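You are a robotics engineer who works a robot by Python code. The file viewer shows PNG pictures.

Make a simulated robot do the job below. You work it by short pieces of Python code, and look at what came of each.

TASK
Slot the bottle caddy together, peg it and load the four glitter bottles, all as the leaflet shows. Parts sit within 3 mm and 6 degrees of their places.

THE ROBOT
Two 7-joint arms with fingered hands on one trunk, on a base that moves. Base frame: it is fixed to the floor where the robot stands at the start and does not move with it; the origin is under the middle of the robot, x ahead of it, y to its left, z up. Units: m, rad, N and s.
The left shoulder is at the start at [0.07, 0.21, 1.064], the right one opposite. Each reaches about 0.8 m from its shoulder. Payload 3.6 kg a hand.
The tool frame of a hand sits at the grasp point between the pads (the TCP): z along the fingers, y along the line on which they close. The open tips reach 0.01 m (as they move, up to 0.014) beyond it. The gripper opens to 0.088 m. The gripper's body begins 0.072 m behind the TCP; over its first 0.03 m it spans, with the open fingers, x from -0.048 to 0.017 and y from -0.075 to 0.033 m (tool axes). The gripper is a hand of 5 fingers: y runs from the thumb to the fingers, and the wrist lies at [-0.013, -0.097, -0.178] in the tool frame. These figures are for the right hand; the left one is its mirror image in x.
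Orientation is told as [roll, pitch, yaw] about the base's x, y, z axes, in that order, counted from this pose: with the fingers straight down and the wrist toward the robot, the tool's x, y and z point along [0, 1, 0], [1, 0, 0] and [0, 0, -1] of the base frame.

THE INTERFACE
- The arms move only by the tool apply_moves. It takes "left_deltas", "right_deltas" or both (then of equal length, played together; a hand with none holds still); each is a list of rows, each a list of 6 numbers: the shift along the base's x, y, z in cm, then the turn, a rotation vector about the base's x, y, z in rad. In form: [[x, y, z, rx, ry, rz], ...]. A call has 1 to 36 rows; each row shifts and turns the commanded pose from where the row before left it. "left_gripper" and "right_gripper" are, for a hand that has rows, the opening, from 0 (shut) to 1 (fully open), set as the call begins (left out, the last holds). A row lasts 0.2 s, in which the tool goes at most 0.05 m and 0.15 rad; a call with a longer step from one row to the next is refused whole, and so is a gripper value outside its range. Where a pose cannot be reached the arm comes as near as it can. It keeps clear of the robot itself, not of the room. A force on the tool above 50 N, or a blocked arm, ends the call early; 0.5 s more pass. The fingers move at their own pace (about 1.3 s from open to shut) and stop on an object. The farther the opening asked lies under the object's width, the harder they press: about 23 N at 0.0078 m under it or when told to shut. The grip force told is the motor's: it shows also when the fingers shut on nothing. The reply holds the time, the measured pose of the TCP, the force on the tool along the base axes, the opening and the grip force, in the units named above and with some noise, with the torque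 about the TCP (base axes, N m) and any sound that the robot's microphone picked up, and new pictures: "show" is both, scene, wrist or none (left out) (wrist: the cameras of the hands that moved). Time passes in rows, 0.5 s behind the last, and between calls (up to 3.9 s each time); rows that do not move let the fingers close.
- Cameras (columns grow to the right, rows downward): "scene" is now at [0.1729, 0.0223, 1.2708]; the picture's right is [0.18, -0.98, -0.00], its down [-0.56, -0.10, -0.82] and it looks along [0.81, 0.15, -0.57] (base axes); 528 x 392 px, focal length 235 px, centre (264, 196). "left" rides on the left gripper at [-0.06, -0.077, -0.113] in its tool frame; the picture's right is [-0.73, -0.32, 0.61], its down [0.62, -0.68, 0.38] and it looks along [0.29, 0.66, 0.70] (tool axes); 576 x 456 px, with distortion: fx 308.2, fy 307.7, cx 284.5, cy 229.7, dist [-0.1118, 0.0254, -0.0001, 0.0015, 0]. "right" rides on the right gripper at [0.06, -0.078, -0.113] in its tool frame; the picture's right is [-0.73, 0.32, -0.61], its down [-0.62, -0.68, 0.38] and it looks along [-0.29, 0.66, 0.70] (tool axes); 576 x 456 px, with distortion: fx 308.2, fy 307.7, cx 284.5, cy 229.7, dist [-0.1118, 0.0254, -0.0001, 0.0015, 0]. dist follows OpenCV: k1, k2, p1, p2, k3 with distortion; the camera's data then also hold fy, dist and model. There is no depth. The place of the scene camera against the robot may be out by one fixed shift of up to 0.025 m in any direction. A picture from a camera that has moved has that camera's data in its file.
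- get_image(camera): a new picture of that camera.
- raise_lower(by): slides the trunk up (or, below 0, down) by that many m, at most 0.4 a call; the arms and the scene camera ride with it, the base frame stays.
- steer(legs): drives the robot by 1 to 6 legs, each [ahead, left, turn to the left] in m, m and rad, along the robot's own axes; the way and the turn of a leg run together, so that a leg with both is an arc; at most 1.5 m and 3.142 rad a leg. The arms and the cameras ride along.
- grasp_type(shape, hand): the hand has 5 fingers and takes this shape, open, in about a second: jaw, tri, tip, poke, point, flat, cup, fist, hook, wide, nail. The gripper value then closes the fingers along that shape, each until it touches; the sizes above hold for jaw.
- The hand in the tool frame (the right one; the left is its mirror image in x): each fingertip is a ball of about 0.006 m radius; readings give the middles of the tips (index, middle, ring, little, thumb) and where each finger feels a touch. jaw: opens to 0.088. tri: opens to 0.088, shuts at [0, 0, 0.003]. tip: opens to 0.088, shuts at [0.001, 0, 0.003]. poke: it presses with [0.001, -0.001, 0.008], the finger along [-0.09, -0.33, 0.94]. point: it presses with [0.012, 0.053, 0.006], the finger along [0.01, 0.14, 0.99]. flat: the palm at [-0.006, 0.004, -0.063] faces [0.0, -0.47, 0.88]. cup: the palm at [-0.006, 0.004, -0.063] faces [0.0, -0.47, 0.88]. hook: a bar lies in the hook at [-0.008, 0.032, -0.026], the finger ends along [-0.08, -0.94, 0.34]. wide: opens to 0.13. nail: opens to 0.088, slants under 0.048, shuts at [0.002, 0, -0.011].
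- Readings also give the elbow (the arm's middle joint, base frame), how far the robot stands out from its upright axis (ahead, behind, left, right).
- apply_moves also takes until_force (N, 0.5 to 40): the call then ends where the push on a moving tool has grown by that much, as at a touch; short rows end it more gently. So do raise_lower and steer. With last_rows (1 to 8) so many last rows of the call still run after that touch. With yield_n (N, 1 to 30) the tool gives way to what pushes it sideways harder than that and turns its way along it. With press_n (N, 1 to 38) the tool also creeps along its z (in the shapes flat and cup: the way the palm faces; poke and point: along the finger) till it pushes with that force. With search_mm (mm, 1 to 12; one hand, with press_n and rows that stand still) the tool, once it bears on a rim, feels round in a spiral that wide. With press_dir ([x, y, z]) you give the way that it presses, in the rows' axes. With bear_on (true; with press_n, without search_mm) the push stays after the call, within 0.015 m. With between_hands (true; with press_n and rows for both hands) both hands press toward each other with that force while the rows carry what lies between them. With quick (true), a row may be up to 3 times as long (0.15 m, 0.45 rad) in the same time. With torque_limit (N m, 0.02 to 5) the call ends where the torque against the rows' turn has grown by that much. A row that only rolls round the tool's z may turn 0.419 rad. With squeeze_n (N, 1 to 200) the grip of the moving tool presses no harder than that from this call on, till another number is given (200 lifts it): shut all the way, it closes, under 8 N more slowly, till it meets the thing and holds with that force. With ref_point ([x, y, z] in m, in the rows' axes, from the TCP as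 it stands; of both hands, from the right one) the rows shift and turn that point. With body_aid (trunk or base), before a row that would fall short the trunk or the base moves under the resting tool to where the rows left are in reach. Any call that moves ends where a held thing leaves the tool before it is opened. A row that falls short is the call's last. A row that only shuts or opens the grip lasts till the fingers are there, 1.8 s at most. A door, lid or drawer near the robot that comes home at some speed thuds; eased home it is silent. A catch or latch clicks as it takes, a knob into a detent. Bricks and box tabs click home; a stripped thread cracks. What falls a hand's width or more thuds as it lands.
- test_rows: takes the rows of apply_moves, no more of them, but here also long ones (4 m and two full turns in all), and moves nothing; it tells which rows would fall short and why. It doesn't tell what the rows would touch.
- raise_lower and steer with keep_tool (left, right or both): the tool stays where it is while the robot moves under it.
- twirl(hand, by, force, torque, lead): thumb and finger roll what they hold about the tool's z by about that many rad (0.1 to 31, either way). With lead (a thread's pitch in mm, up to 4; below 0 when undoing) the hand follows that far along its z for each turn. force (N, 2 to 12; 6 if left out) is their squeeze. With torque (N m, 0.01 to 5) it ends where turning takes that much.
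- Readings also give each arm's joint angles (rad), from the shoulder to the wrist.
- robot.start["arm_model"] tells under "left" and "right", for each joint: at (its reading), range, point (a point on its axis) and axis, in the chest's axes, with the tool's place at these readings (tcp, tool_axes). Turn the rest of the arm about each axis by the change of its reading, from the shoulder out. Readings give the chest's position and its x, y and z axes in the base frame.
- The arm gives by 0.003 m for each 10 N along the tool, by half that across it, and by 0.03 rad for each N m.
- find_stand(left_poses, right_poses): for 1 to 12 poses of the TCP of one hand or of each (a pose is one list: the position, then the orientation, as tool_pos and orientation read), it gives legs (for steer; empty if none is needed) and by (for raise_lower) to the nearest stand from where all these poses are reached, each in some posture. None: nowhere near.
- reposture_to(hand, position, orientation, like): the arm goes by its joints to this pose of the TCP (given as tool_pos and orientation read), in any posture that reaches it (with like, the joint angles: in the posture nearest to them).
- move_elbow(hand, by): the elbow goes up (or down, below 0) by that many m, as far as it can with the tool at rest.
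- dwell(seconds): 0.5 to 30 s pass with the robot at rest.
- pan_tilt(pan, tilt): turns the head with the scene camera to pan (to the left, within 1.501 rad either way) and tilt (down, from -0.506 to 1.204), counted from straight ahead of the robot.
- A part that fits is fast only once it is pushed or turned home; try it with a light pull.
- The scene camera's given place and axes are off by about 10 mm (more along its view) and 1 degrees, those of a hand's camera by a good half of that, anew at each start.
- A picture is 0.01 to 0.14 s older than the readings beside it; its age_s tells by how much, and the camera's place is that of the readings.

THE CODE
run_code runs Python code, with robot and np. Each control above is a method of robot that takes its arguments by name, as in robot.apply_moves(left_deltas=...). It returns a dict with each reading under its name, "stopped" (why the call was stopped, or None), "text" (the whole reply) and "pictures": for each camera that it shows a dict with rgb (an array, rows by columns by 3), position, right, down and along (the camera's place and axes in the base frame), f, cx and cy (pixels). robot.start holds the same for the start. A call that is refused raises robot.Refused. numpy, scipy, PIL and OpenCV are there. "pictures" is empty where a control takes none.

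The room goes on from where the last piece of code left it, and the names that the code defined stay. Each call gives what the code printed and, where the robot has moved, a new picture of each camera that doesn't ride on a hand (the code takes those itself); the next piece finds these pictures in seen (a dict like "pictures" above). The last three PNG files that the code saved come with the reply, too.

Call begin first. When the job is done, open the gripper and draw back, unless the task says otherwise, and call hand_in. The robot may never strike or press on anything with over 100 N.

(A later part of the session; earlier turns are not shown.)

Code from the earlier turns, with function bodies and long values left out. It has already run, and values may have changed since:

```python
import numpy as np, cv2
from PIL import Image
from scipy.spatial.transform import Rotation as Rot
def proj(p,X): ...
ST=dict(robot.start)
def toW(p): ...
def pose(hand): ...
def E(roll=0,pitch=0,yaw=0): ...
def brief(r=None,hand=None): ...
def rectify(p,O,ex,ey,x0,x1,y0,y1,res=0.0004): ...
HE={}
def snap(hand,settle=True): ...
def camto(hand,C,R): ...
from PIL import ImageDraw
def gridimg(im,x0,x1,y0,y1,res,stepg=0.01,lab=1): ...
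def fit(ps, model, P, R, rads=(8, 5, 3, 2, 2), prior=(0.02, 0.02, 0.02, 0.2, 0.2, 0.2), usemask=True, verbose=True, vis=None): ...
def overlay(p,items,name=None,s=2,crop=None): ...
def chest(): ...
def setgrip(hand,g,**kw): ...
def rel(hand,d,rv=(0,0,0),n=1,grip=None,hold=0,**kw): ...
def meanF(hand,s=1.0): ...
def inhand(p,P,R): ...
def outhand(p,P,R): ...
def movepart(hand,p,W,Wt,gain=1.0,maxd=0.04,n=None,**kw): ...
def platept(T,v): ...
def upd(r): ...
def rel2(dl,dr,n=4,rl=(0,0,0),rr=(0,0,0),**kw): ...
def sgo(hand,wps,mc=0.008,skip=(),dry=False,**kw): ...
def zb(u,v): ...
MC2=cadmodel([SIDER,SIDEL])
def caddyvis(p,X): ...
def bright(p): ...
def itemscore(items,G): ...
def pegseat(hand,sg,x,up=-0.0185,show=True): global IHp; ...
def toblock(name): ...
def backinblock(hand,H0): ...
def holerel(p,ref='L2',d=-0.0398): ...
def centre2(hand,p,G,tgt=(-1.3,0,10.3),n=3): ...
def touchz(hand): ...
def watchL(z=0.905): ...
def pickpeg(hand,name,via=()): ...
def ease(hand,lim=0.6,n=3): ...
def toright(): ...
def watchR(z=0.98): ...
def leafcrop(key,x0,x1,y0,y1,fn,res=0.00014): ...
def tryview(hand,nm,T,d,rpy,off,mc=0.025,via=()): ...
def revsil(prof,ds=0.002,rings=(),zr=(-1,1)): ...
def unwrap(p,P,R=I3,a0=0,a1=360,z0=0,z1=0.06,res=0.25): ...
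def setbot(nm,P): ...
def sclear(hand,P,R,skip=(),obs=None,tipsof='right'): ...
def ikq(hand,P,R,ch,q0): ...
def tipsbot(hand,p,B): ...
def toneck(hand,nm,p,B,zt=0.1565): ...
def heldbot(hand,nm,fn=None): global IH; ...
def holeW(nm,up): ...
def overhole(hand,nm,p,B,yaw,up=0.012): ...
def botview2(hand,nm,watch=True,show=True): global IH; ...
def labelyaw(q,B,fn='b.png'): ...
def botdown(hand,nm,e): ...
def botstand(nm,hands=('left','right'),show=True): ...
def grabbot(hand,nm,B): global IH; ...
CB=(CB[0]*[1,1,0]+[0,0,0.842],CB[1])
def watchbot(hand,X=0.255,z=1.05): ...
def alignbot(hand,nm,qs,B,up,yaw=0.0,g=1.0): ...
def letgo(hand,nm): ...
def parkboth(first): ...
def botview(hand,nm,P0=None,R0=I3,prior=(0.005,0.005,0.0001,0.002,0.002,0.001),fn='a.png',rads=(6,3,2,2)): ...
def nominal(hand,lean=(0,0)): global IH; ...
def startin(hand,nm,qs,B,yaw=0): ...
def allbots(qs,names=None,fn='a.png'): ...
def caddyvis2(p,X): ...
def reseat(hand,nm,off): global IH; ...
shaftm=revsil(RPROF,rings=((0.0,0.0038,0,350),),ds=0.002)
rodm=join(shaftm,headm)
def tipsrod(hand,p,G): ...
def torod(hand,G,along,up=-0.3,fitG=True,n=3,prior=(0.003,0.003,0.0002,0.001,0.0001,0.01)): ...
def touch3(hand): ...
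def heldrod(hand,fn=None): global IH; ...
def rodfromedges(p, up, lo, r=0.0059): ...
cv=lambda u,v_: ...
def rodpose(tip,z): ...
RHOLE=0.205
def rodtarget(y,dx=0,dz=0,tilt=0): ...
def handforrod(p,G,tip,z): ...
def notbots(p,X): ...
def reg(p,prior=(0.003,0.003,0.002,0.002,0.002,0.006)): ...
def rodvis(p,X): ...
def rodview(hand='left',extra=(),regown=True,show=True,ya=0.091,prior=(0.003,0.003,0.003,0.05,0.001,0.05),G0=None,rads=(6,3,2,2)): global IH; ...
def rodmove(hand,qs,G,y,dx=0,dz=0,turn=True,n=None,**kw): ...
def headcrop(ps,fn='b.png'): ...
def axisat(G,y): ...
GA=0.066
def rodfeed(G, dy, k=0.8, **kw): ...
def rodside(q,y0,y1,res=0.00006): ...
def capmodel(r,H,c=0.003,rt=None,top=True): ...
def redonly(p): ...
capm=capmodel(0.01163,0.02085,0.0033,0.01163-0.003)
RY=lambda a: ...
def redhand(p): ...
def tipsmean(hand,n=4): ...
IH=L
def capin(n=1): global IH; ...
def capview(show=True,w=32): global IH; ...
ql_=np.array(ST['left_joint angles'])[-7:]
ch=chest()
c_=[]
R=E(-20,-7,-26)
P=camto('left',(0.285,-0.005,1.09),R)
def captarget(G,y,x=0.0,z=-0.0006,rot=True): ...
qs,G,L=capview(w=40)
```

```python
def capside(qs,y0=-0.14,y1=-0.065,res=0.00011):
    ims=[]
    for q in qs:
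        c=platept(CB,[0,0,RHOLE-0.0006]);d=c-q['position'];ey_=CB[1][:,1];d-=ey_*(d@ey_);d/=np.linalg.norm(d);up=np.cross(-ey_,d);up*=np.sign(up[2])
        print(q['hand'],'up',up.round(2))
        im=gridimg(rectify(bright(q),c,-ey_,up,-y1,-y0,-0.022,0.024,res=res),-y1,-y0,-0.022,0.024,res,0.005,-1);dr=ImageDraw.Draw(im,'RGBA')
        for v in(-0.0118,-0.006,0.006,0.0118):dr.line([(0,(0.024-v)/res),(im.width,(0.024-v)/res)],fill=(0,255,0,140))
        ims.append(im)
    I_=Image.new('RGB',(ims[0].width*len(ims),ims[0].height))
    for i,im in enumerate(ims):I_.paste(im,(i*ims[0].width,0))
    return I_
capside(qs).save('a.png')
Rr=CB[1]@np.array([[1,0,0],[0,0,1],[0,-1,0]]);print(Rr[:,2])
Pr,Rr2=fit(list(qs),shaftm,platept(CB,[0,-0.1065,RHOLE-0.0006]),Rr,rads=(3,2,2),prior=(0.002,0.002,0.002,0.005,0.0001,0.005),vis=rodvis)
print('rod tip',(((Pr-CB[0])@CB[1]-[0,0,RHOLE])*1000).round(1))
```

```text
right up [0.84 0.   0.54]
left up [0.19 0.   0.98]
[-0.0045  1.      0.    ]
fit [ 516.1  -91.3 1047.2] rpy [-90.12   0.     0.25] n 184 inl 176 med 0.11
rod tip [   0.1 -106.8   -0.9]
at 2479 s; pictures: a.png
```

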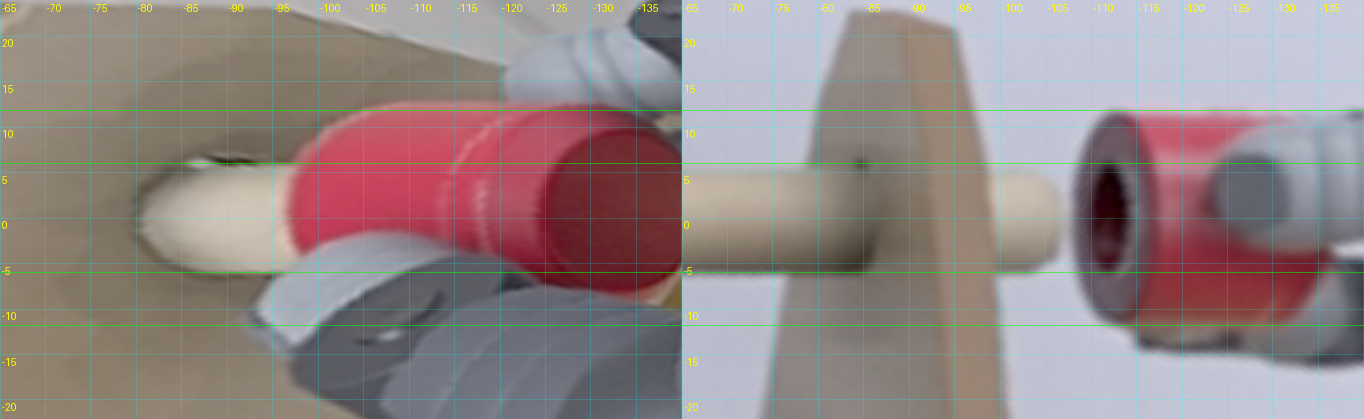

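```python
r=rel('right',CB[1]@np.array([-0.0011,0.005,-0.0001]),n=4,until_force=2.2)
qs,G,L=capview(show=False);print(meanF('right').round(2));capside(qs).save('a.png')
```

```text
caddy by right [0.3 0.4 0.3] 0.11
   caddy by left [ 0.3 -0.6 -0.8] 0.02
fit [ 515.7  -91.9 1047.1] rpy [ 89.37 -11.28  -1.46] n 146 inl 127 med 0.3
  mouth [x,y,z] [  -0.3 -107.4   -1. ] mouth points (toward X, up) deg [ 1.8 -0.6] IH [-1.2 -0.5 13.6] [ 0.008 -0.02  -1.   ]
[0.44 0.13 0.04]
right up [0.84 0.   0.55]
left up [0.19 0.   0.98]
at 2482 s; pictures: scene, a.png
```

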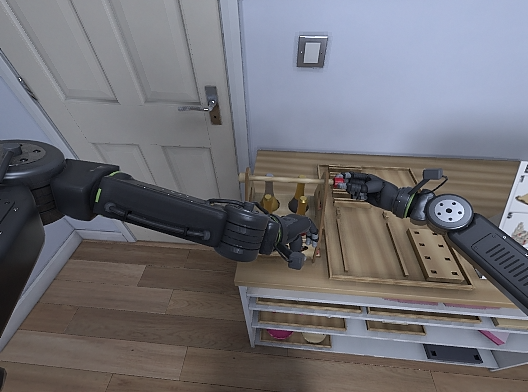

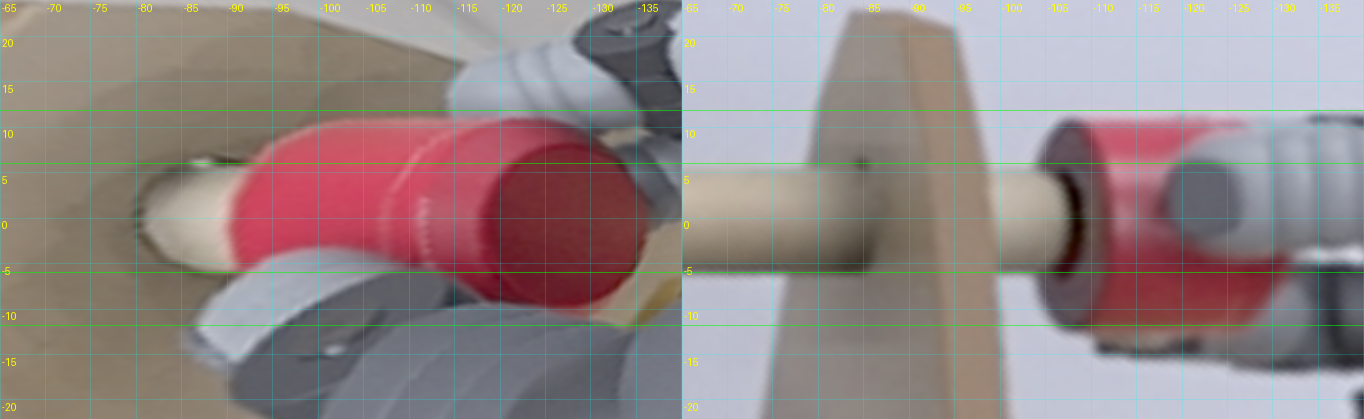

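```python
CAPREF=(qs[0],G,L.copy());PR0=pose('right')
RL=RY(20)@E(-90,0,0)
w=[(np.array([0.375,0.06,1.03]),E(-20,-18,-26)),(np.array([0.41,0.20,1.08]),E(-30,-20,-15)),(np.array([0.48,0.23,1.07]),RY(5)@E(-65,0,0)),(np.array([0.5155,0.185,1.047]),RL)]
if sgo('left',w,mc=0.02,dry=True):
    sgo('left',w,mc=0.02);setgrip('left',0,squeeze_n=20)
    print(ST['left_joint angles'],ST['left_finger_gap'],ST['left_gripper_force']);print((tipsmean('left',2)[[0,1,4]]*1000).round(1))
    pl=snap('left',settle=False);ql=reg(pl)
    overlay(bright(ql),[(MC2,*CB),(rodm,Pr,Rr2)],'a.png',2)
brief();print((pose('right')[0]-PR0[0])*1000)
```

```text
left clear [(0.0471, 'redn', 'palm'), (0.0482, 'rod', 'f1'), (0.05, 'cs-1_1', 'f0')] 
left clear [(0.0471, 'redn', 'palm'), (0.0482, 'rod', 'f1'), (0.05, 'cs-1_1', 'f0')] 
[0.937, 1.145, -1.264, 1.714, 2.882, -0.365, 0.164] 0.0 20.1
[[-7.4  0.2  3. ]
 [ 7.  -0.6  1. ]
 [-1.3  2.4 -0.2]]
   caddy by left [ 1.2 -0.2 -0.1] 0.22
left p [0.5131 0.1847 1.0472] rpy [-89.8  20.    0.4] F [0.1 0.7 0.7] T [-0.    0.01  0.  ] gap 0.0 gf 20.5
right p [ 0.5181 -0.1044  1.0495] rpy [90.2 19.9 -0.5] F [-0.3 -0.8  0. ] T [0.02 0.01 0.  ] gap 0.0156 gf 7.1
[1.7115 0.5664 1.    ]
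at 2491 s; pictures: scene, a.png
```

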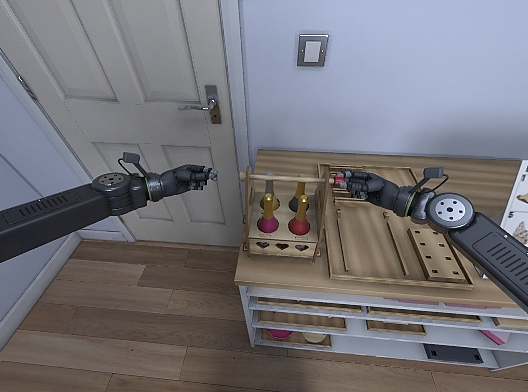

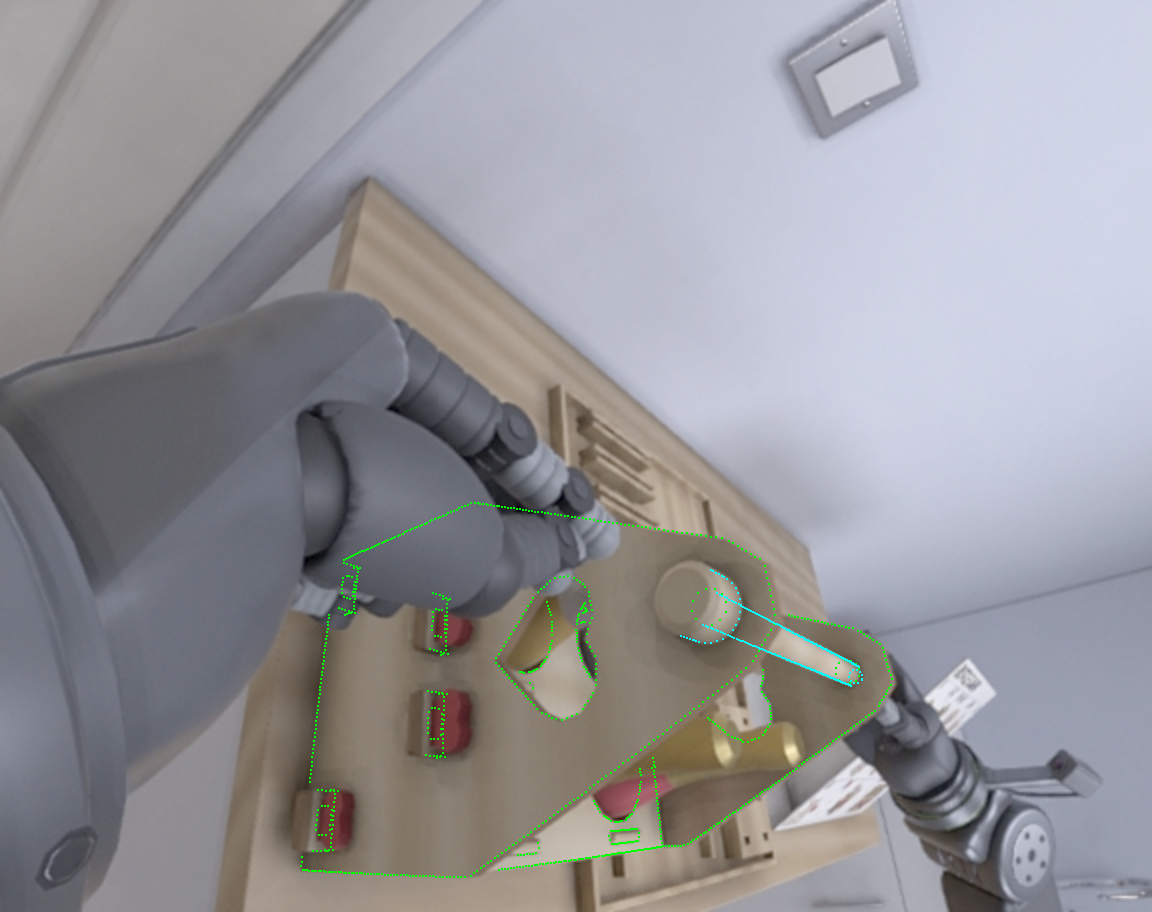

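```python
setgrip('left',0.3)
r=upd(robot.grasp_type(shape='poke',hand='left'));print(r['stopped'],ST['left_finger_gap'],ST['left_gripper_force']);print((tipsmean('left',2)*1000).round(1))
fd=np.array([0.09,-0.33,0.94]);fd/=np.linalg.norm(fd);PK=np.array([-0.001,-0.001,0.008])
f0=RL@fd;ax=np.cross(f0,-CB[1][:,1]);RL2=Rot.from_rotvec(ax/np.linalg.norm(ax)*np.arcsin(np.linalg.norm(ax))).as_matrix()@RL
HEADC=platept(CB,[0,0.110,RHOLE-0.0008])
w=[(HEADC+[0,0.025,0]-RL2@PK,RL2)]
if sgo('left',w,mc=0.012,dry=True,skip=('rod',)): sgo('left',w,mc=0.012,skip=('rod',),step=0.012)
print(ST['left_joint angles'])
pl=snap('left');ql=reg(pl)
im=overlay(bright(ql),[(MC2,*CB),(rodm,Pr,Rr2)],None,4,crop=(200,170,450,400));d=ImageDraw.Draw(im)
for X_ in (ql['tP']+ql['tR']@PK,HEADC,ql['tP']+ql['tR']@np.array(ST['left_fingertips'][0])):
    u=(proj(ql,X_)-[200,170]+0.5)*4;d.ellipse([u[0]-3,u[1]-3,u[0]+3,u[1]+3],outline=(255,0,0))
im.save('a.png');print('poke point in caddy',(((ql['tP']+ql['tR']@PK-CB[0])@CB[1]-[0,0,RHOLE])*1000).round(1))
brief();print((pose('right')[0]-PR0[0])*1000)
```

```text
None 0.0 0.1
[[ -1.7  -0.2   2.6]
 [  6.5  -3.5 -39.8]
 [ 20.5  -6.3 -47.2]
 [ 31.4  -7.2 -52.1]
 [ -5.8  -3.4 -33.6]]
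left clear [(0.0414, 'cs1_3', 'f0'), (0.0436, 'cs1_2', 'f0'), (0.0661, 'cs1_1', 'f0')] 
left clear [(0.0414, 'cs1_3', 'f0'), (0.0436, 'cs1_2', 'f0'), (0.0661, 'cs1_1', 'f0')] 
[0.983, 1.157, -1.414, 2.009, 2.719, 0.286, 0.374]
   caddy by left [ 0.5 -0.1  0.1] 0.04
poke point in caddy [ -1.2 135.   -1.6]
left p [0.5114 0.1587 1.0459] rpy [-88.5  19.7  20.4] F [ 0.1 -0.3 -0.2] T [-0.    0.03  0.04] gap 0.0 gf 0.0
right p [ 0.5181 -0.1047  1.0495] rpy [90.2 19.9 -0.5] F [-0.4  0.2  0.4] T [ 0.03 -0.01  0.02] gap 0.0155 gf 6.6
[1.6672 0.3472 1.    ]
at 2497 s; pictures: scene, a.png
```

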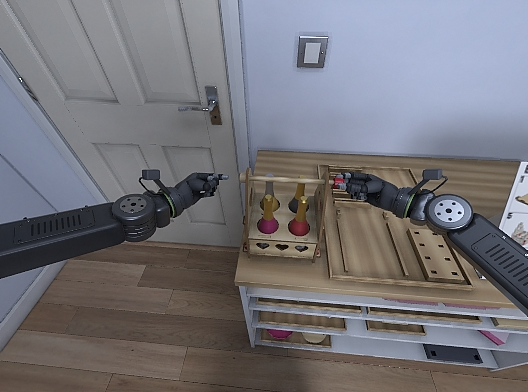

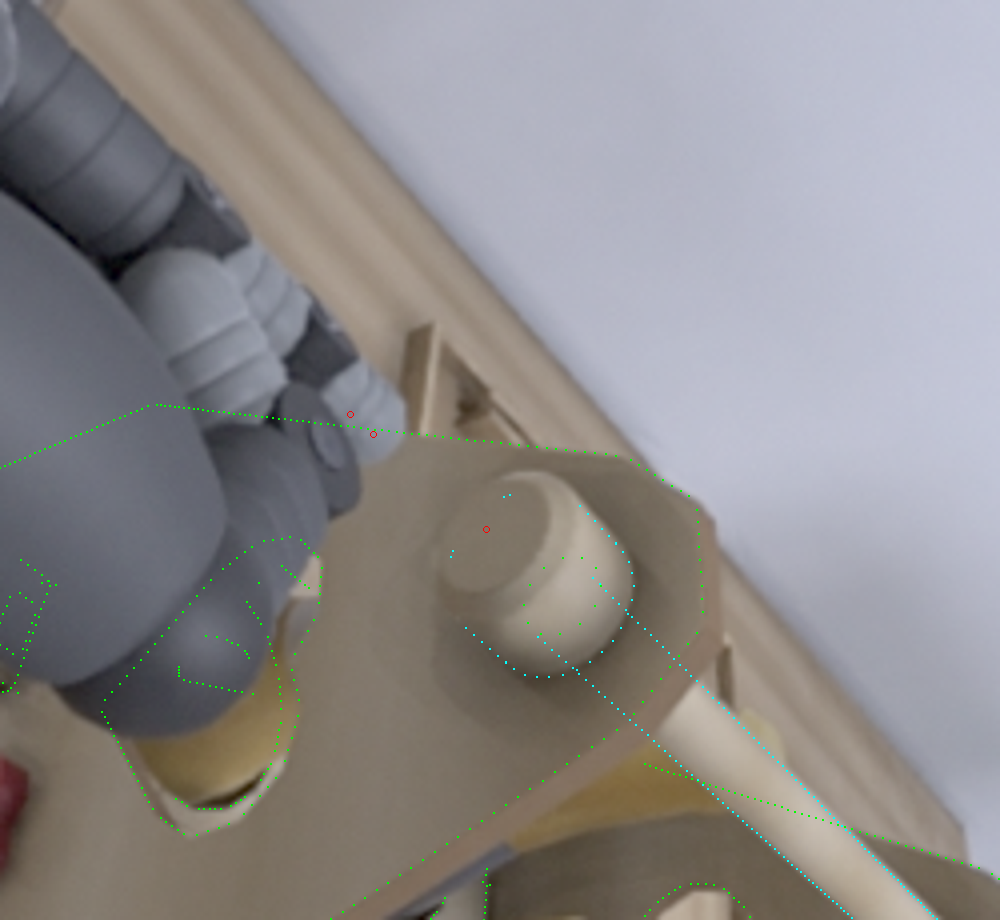

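```python
def pokeat():
    pl=snap('left');ql=reg(pl,(0.0015,0.0015,0.001,0.001,0.001,0.002));L=(ql['tP']+ql['tR']@PK-CB[0])@CB[1]-[0,0,RHOLE];print('  poke point',(L*1000).round(1));return ql,L
def FF(s=1.0):
    upd(robot.dwell(seconds=s));fl,fr=toW(ST['left_mean force']),toW(ST['right_mean force'])
    print('  FL',fl.round(1),'FR',fr.round(1),'Y L/R',(pose('left')[0][1]*1000).round(1),(pose('right')[0][1]*1000).round(1),'touchL',ST.get('left_touch',[None])[0] is not None);return fl,fr
r=rel('left',CB[1]@np.array([0.0016,-0.021,0.0008]),n=7,until_force=2.2)
ql,Lp=pokeat();FF()
for i in range(8):
    r=rel('left',CB[1]@np.array([0,-0.001,0]),n=1)
    fl,fr=FF(0.7)
    if fl[1]>0.7 or ST.get('left_touch',[None])[0] is not None:break
ql,Lp=pokeat()
overlay(bright(ql),[(MC2,*CB),(rodm,Pr,Rr2)],'a.png',4,crop=(200,170,450,400));
```

```text
caddy by left [ 1.5 -0.2  0.4] 0.02
  poke point [  1.2 115.1   0.2]
  FL [-0.1 -0.2 -0.1] FR [ 0.2  0.2 -0. ] Y L/R 138.6 -104.7 touchL False
  FL [ 0.2 -0.1  0. ] FR [ 0.2 -0.1 -0.1] Y L/R 136.8 -104.7 touchL False
  FL [-0.7 -0.4  0.2] FR [ 0.1  0.2 -0.4] Y L/R 135.4 -104.7 touchL False
  FL [0.2 0.3 0.2] FR [ 0.   0.2 -0.2] Y L/R 134.0 -104.7 touchL False
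  FL [ 0.1 -0.1 -0. ] FR [ 0.2 -0.1 -0.3] Y L/R 133.0 -104.7 touchL False
  FL [0.1 0.2 0.2] FR [-0.  -0.3 -0.1] Y L/R 132.0 -104.7 touchL False
  FL [0.  0.7 0.2] FR [-0.1  0.2 -0.1] Y L/R 131.9 -104.5 touchL True
   caddy by left [ 0.8 -0.7  0. ] 0.02
  poke point [  1.3 109.4  -1.7]
at 2508 s; pictures: scene, a.png
```

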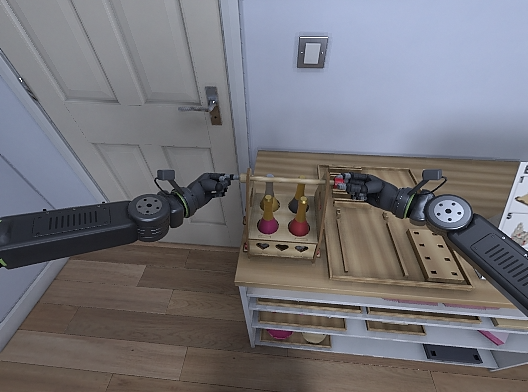

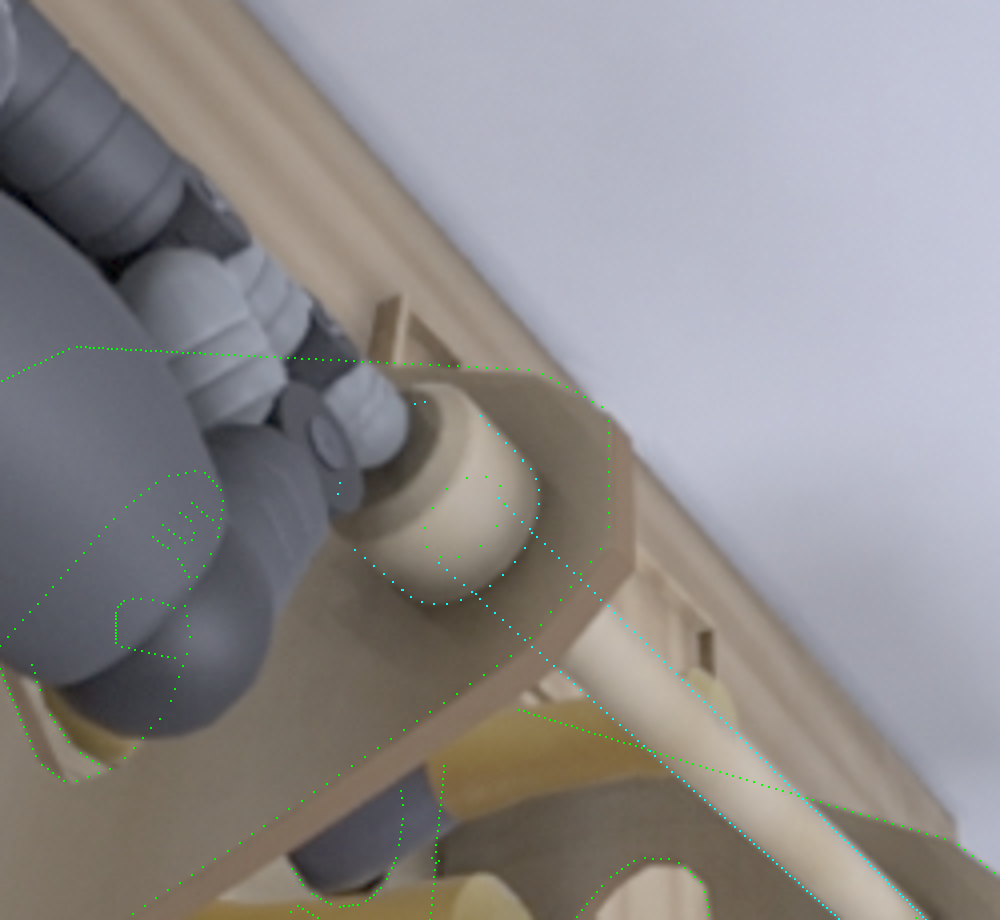

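```python
def capone():
    global IH
    ph=snap('right');qh=reg(ph,(0.0015,0.0015,0.001,0.001,0.001,0.002));G=outhand(qh,*IH)
    P,R=fit([redhand(qh)],capm,*G,rads=(3,2,2),prior=(0.0003,0.001,0.0003,0.02,0.02,0.02),verbose=False);G=(P,R);ih=inhand(qh,*G)
    L=(P-CB[0])@CB[1]-[0,0,RHOLE];z=R[:,2]@CB[1]
    print('  mouth',(L*1000).round(1),'dir',np.degrees(-z[[0,2]]).round(1),'IH',(ih[0]*1000).round(1),ih[1][:,2].round(3),'gap',ST['right_finger_gap']);return qh,G,L
qh,G,L=capone();print('ref',(CAPREF[2]*1000).round(1),(CAPREF[0]['tP']-qh['tP'])*1000)
capside([CAPREF[0],qh]).save('a.png')
```

```text
caddy by right [0.8 1.8 1.3] -0.04
  mouth [   0.2 -108.1   -1.5] dir [ 1.9 -0.6] IH [-1.  -0.5 14.2] [ 0.007 -0.022 -1.   ] gap 0.0158
ref [  -0.3 -107.4   -1. ] [-0.4281  1.3424  0.6625]
right up [0.84 0.   0.55]
right up [0.84 0.   0.55]
at 2509 s; pictures: scene, a.png
```

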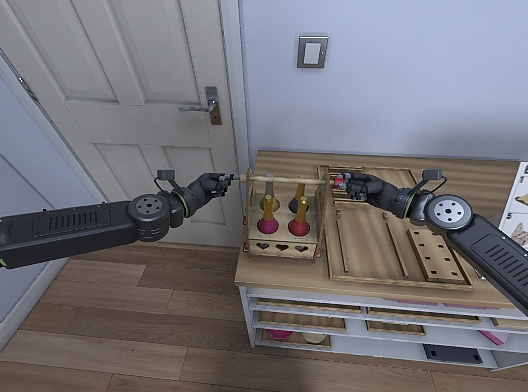

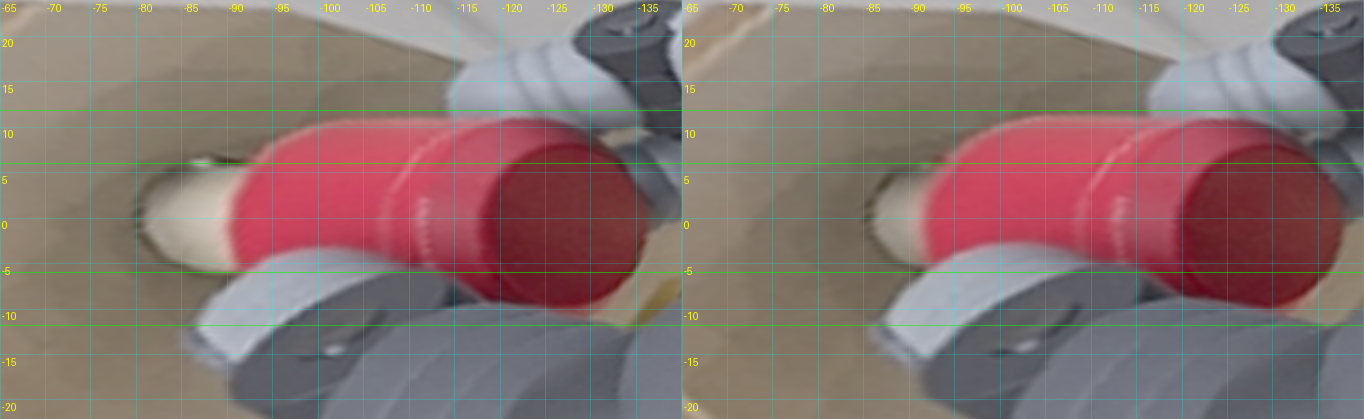

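```python
I_=Image.new('RGB',(1600,800))
for i,q_ in enumerate((CAPREF[0],qh)):
    I_.paste(overlay(bright(q_),[(MC2,*CB)],None,800/300,crop=(80,156,380,456)),(800*i,0))
I_.save('a.png');print(qh['dis'],CAPREF[0]['dis'],qh['rP'],CAPREF[0]['rP'],ST['chest position'])
a=CAPREF[0]['rgb'].astype(float).mean(2);b_=qh['rgb'].astype(float).mean(2)
Image.fromarray(np.dstack([a/a.mean()*130,b_/b_.mean()*130,b_/b_.mean()*130]).clip(0,255).astype(np.uint8)).resize((1152,912),Image.BICUBIC).save('b.png')
```

```text
[-0.0016 -0.0007 -0.0017] [ 0.0006  0.     -0.0005] [ 0.5182 -0.1046  1.0495] [ 0.5165 -0.1051  1.0485] [-0.04, -0.0098, 1.2318]
at 2509 s; pictures: a.png, b.png
```

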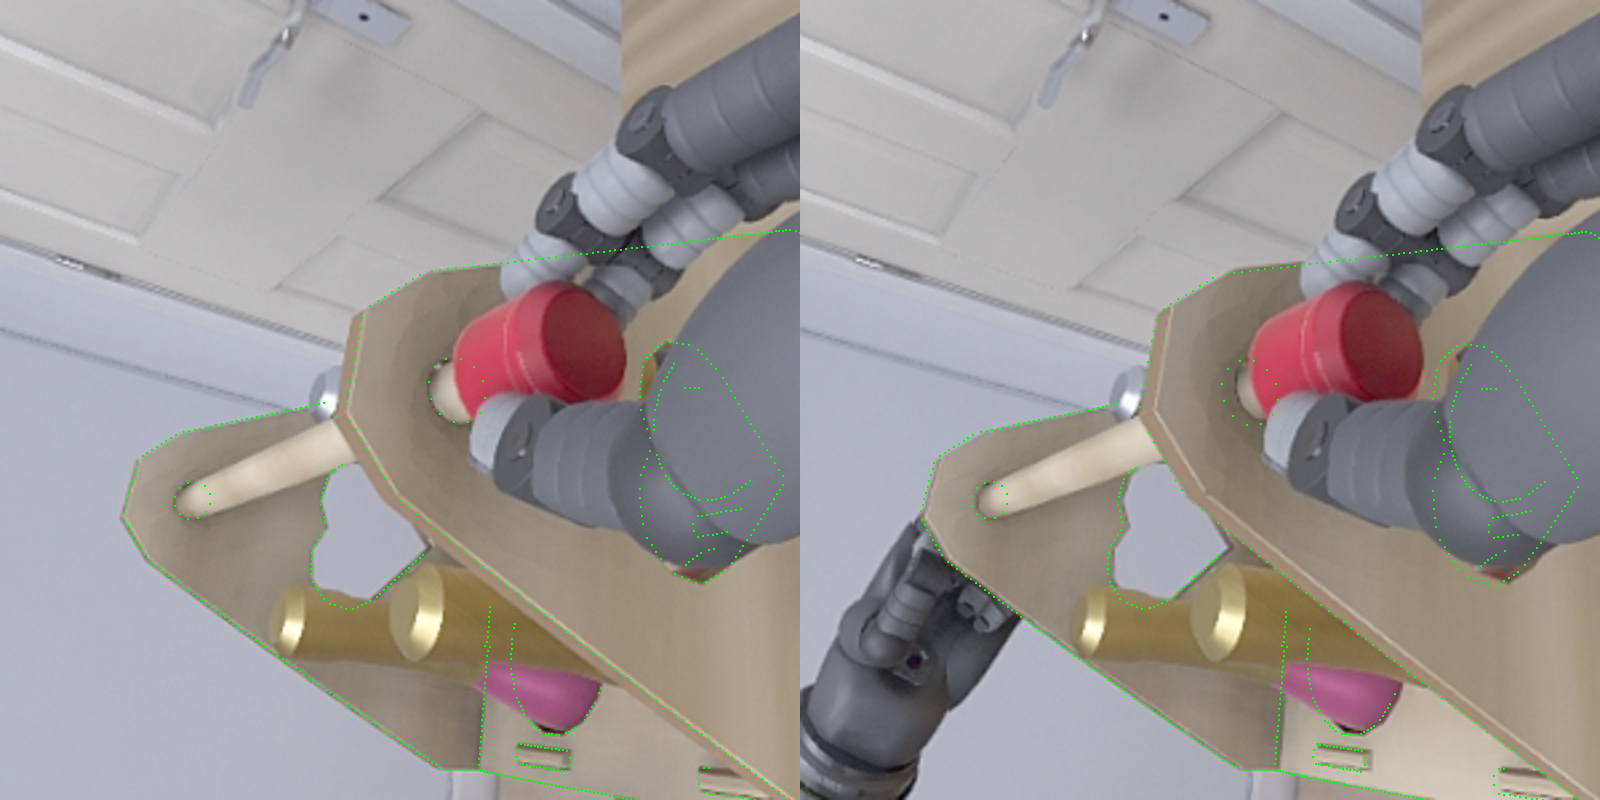

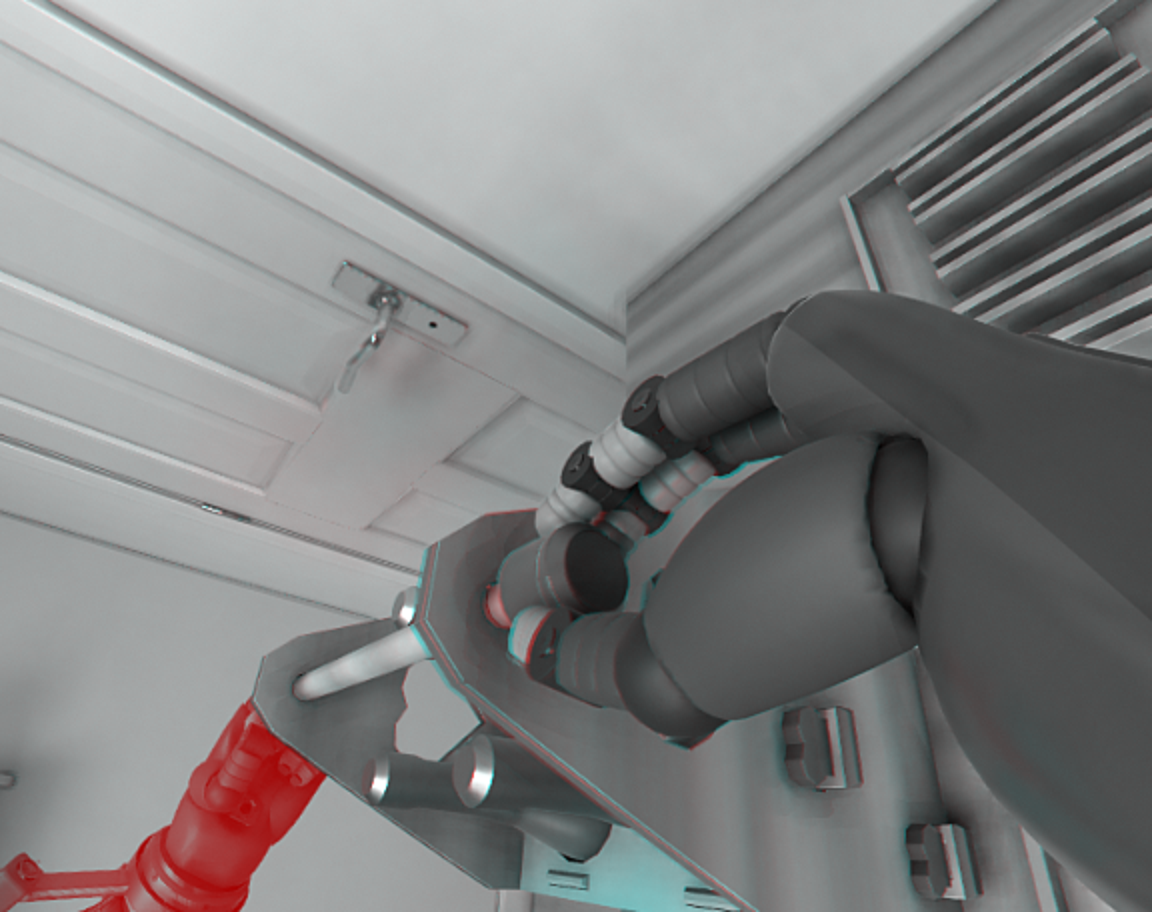

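```python
EYc=CB[1][:,1]
for i in range(6):
    r=rel('right',EYc*0.001,n=1)
    fl,fr=FF(0.7)
    snd=[ (k,r[k]) for k in r if 'sound' in k or 'heard' in k]
    if snd:print(snd)
    if abs(fr[1])>2.5 or np.hypot(fr[0],fr[2])>1.5:break
qh,G,L=capone();ql,Lp=pokeat()
def both(qh,ql):
    I_=Image.new('RGB',(1400,700))
    I_.paste(overlay(bright(qh),[(MC2,*CB)],None,700/160,crop=(180,220,340,380)),(0,0));I_.paste(overlay(bright(ql),[(MC2,*CB),(rodm,Pr,Rr2)],None,700/160,crop=(240,200,400,360)),(700,0));I_.save('a.png')
both(qh,ql)
```

```text
FL [0.1 0.4 0. ] FR [ 0.1 -0.1 -0. ] Y L/R 131.9 -103.1 touchL True
  FL [ 0.   0.6 -0.2] FR [ 0.1 -0.4 -0.1] Y L/R 131.9 -102.0 touchL True
  FL [-0.2  0.3 -0.4] FR [ 0.2 -0.3  0.1] Y L/R 131.9 -99.6 touchL True
  FL [-0.3  0.2  0. ] FR [ 0.4 -0.4  0.4] Y L/R 132.1 -100.9 touchL True
  FL [-0.1  0.9  0.4] FR [ 0.2 -0.9  0.4] Y L/R 132.3 -100.0 touchL True
  FL [-0.1  2.3 -0.2] FR [ 0.2 -2.4 -0.1] Y L/R 132.1 -98.3 touchL True
   caddy by right [ 1.1  0.5 -0. ] -0.0
  mouth [   0.3 -101.1   -0.4] dir [2.5 0. ] IH [-1.3 -0.6 13.5] [-0.007 -0.028 -1.   ] gap 0.0145
   caddy by left [ 0.8 -0.8 -0. ] 0.05
  poke point [  1.8 110.   -1.4]
at 2518 s; pictures: scene, a.png
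```

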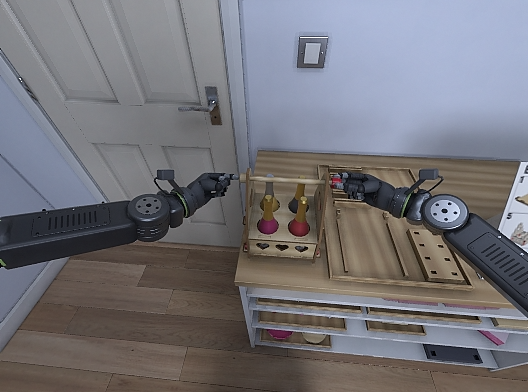

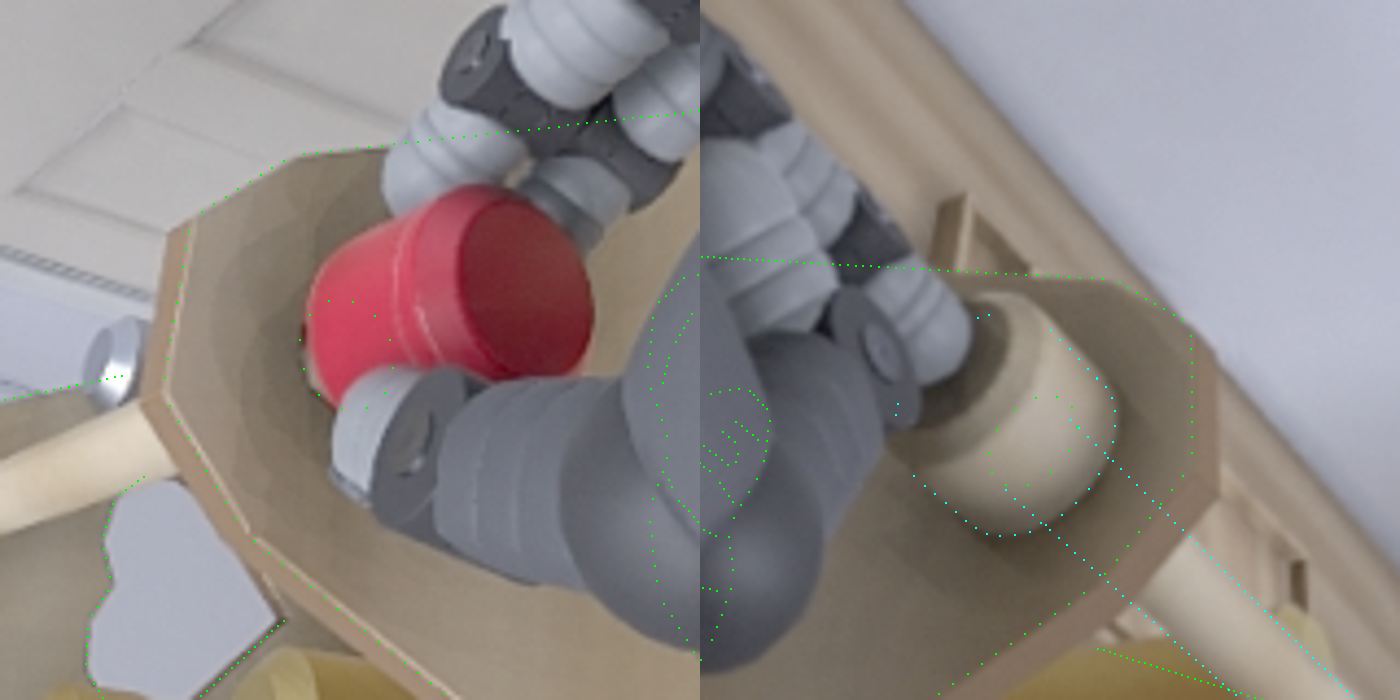

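```python
def pushstep(dr,dl=0.0):
    r=rel2(-EYc*dl,EYc*dr,n=1)
    t=[l for l in r['text'].split('\n') if 'sound' in l.lower() or 'click' in l.lower() or 'heard' in l.lower()]
    if t:print('  ',t)
    return FF(0.6)
for i in range(4):
    dl=0.0004 if (i%2==1 and fl[1]+fr[1]<0.6) else 0
    fl,fr=pushstep(0.001,dl)
    if abs(fr[1])>9 or np.hypot(fr[0],fr[2])>2.5 or abs(fl[1]+fr[1])>2.5:break
qh,G,L=capone();ql,Lp=pokeat();both(qh,ql);print(ST.get('right_touch'))
```

```text
FL [0.2 2.6 0. ] FR [ 0.3 -2.7  0.1] Y L/R 132.1 -97.4 touchL True
  FL [-0.6  3.8  0.1] FR [ 0.9 -3.7  0. ] Y L/R 132.3 -97.0 touchL True
  FL [0.3 2.9 0. ] FR [ 0.6 -2.9  0.6] Y L/R 132.1 -94.6 touchL True
  FL [ 1.1  4.2 -0.7] FR [ 0.8 -3.8  0.8] Y L/R 132.5 -94.1 touchL True
   caddy by right [ 0.7  0.5 -0. ] 0.02
  mouth [  0.2 -98.1  -0.9] dir [3.1 0.7] IH [-1.5 -0.7 12.9] [-0.019 -0.034 -0.999] gap 0.0147
   caddy by left [ 0.8 -0.7  0.2] 0.05
  poke point [  0.9 109.9  -0.8]
[[0.0051, 0.0081, 0.0025], [-0.0078, 0.0097, 0.003], None, None, [-0.002, -0.0118, 0.0015]]
at 2525 s; pictures: scene, a.png
```

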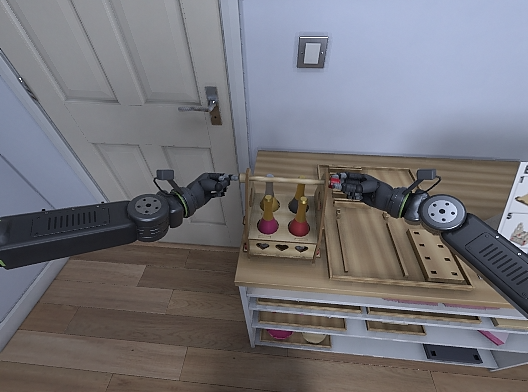

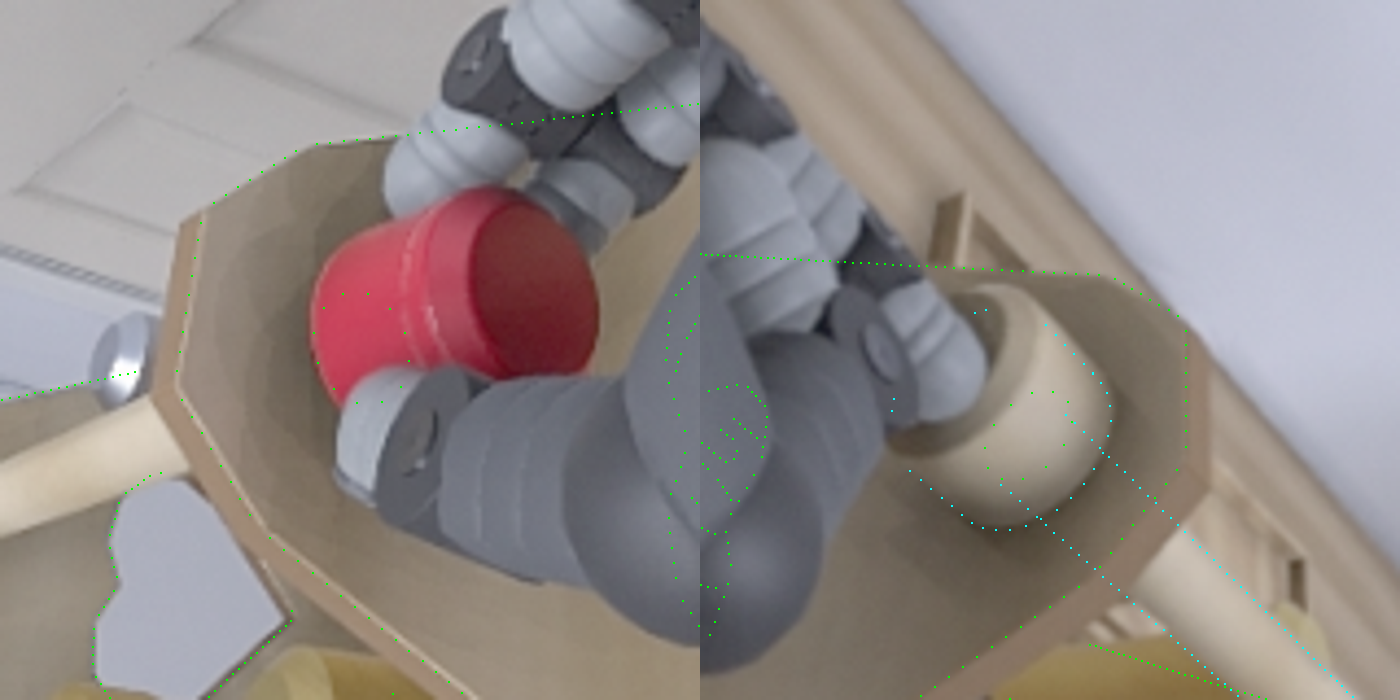

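```python
T=tipsmean('left',2);print((T*1000).round(1),ST.get('left_touch'))
tw=lambda t:(((ql['tP']+ql['tR']@np.array(t)-CB[0])@CB[1]-[0,0,RHOLE])*1000).round(1)
print('tip in caddy',tw(T[0]),'touch',tw(ST['left_touch'][0]));print('tool axes',ql['tR'].round(2));FF()
```

```text
[[ -2.5  -2.6   1.9]
 [  6.5  -3.5 -39.8]
 [ 20.5  -6.3 -47.2]
 [ 31.4  -7.2 -52.1]
 [ -4.5  -2.7 -33.3]] [[-0.0013, -0.0002, 0.007], None, None, None, None]
tip in caddy [ -2.2 115.3   1.4] touch [  1.3 111.1  -0.7]
tool axes [[-0.33  0.88  0.34]
 [-0.09  0.33 -0.94]
 [-0.94 -0.34 -0.02]]
  FL [-1.   3.1  0.4] FR [ 0.7 -3.4  1.5] Y L/R 132.4 -93.8 touchL True
at 2528 s; pictures: scene
```

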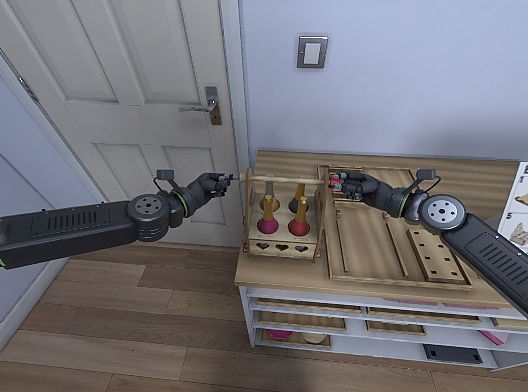

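```python
ims=[]
for i in range(6):
    p_=snap('left');ims.append(Image.fromarray(bright(p_)['rgb'].astype(np.uint8)).crop((260,230,360,330)).resize((450,450),Image.BICUBIC))
    print((np.array(ST['left_fingertips'][0])*1000).round(1),ST.get('left_touch',[None])[0],toW(ST['left_mean force']).round(1),toW(ST['right_mean force']).round(1))
I_=Image.new('RGB',(1350,900))
for i,im in enumerate(ims):I_.paste(im,(450*(i%3),450*(i//3)))
I_.save('a.png')
```

```text
[-2.3  0.   2.2] [-0.0007, 0.0004, 0.0069] [-1.4  3.4  0.7] [ 0.7 -3.1  1. ]
[-0.9  5.3  3.7] [-0.0001, 0.0058, 0.0091] [-1.3  3.3  0.6] [ 0.3 -3.2  1.1]
[-1.5  4.8  3.7] [0.0002, 0.0058, 0.0088] [-0.1  2.8  0.2] [ 0.5 -3.1  1.2]
[-2.3  1.8  3.7] [-0.0008, 0.0024, 0.0083] [ 0.   3.6 -0.3] [ 0.5 -3.6  1.2]
[-1.7  0.6  3.5] [-0.0008, 0.0022, 0.008] [ 1.1  3.6 -0.6] [ 0.2 -3.7  1.2]
[-3.  -0.7  2.1] [-0.001, 0.0005, 0.0084] [ 0.6  3.5 -0.4] [ 0.9 -3.7  1.4]
at 2531 s; pictures: scene, a.png
```

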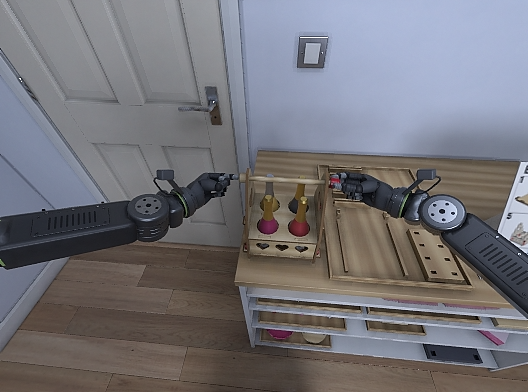

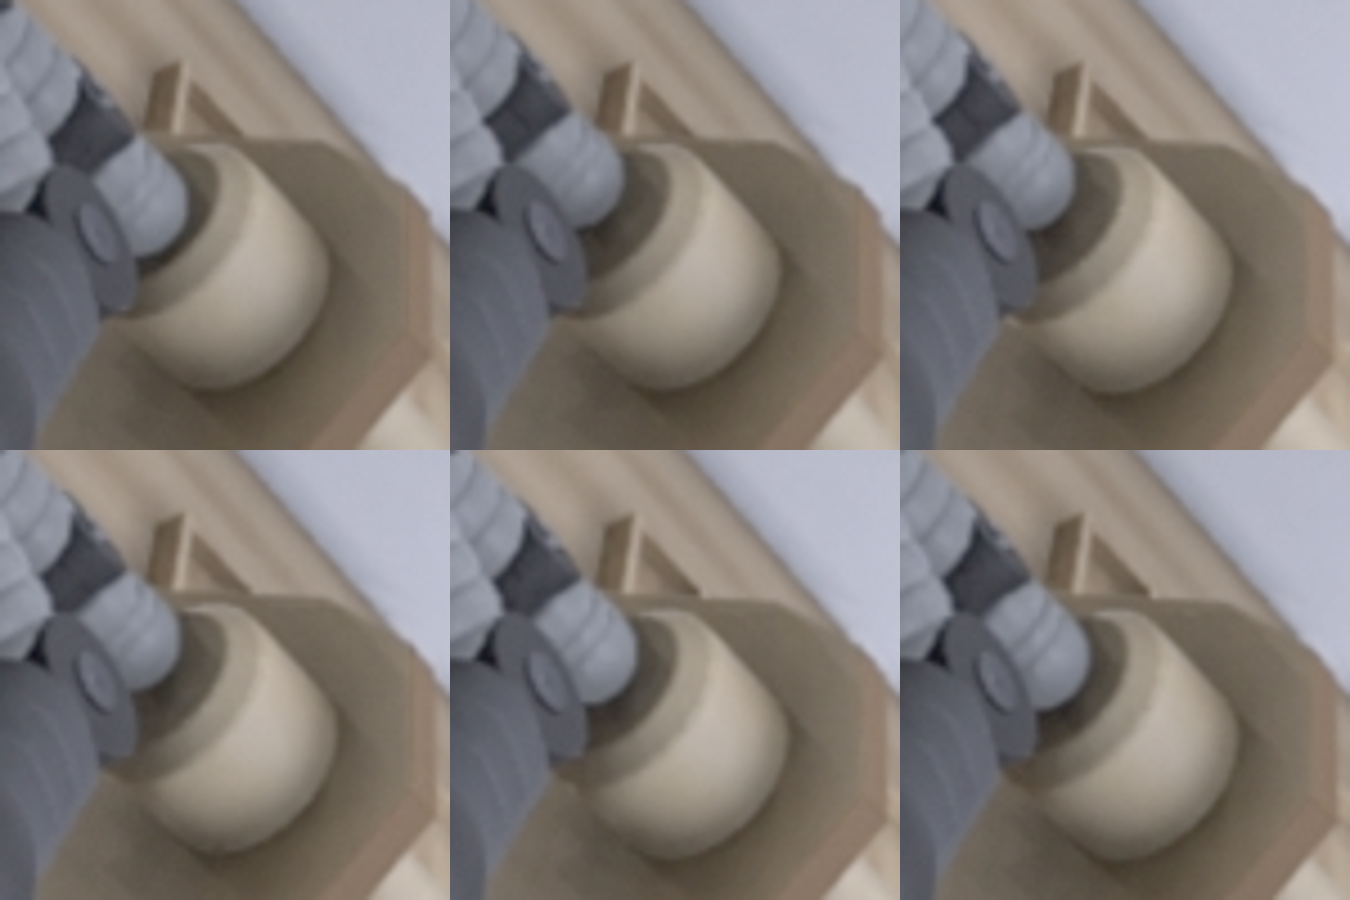

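```python
r=rel2(np.array([-0.0018,0,0.0007]),np.array([0.0003,0.0,0.0006]),n=2)
for i in range(3):
    fl,fr=pushstep(0.001,0.0003 if i==1 else 0);print('     ',ST.get('left_touch',[None])[0])
    if abs(fr[1])>8 or np.hypot(fr[0],fr[2])>2.5 or abs(fl[1]+fr[1])>2.5:break
qh,G,L=capone();ql,Lp=pokeat();both(qh,ql);print(ST.get('right_touch'))
```

```text
FL [0.5 3.2 0. ] FR [ 1.  -3.4  0. ] Y L/R 133.4 -94.9 touchL True
      [-0.0009, 0.0014, 0.0067]
  FL [-0.6  4.8  0.5] FR [ 0.  -4.8  0.2] Y L/R 133.3 -93.3 touchL True
      [-0.0015, 0.0025, 0.0075]
  FL [ 0.   5.3 -0.3] FR [-0.2 -5.5  0.9] Y L/R 133.3 -93.2 touchL True
      [-0.001, -0.0001, 0.0073]
   caddy by right [0.2 0.4 0. ] -0.02
  mouth [  1.  -96.6  -0.7] dir [2.9 0.6] IH [-1.5 -0.6 12.5] [-0.018 -0.031 -0.999] gap 0.0145
   caddy by left [ 0.7 -0.3  0. ] -0.0
  poke point [ -1.1 110.1  -0.3]
[[0.0048, 0.0081, 0.0025], [-0.0069, 0.0098, 0.0032], None, None, [-0.0018, -0.0107, 0.0035]]
at 2537 s; pictures: scene, a.png
```

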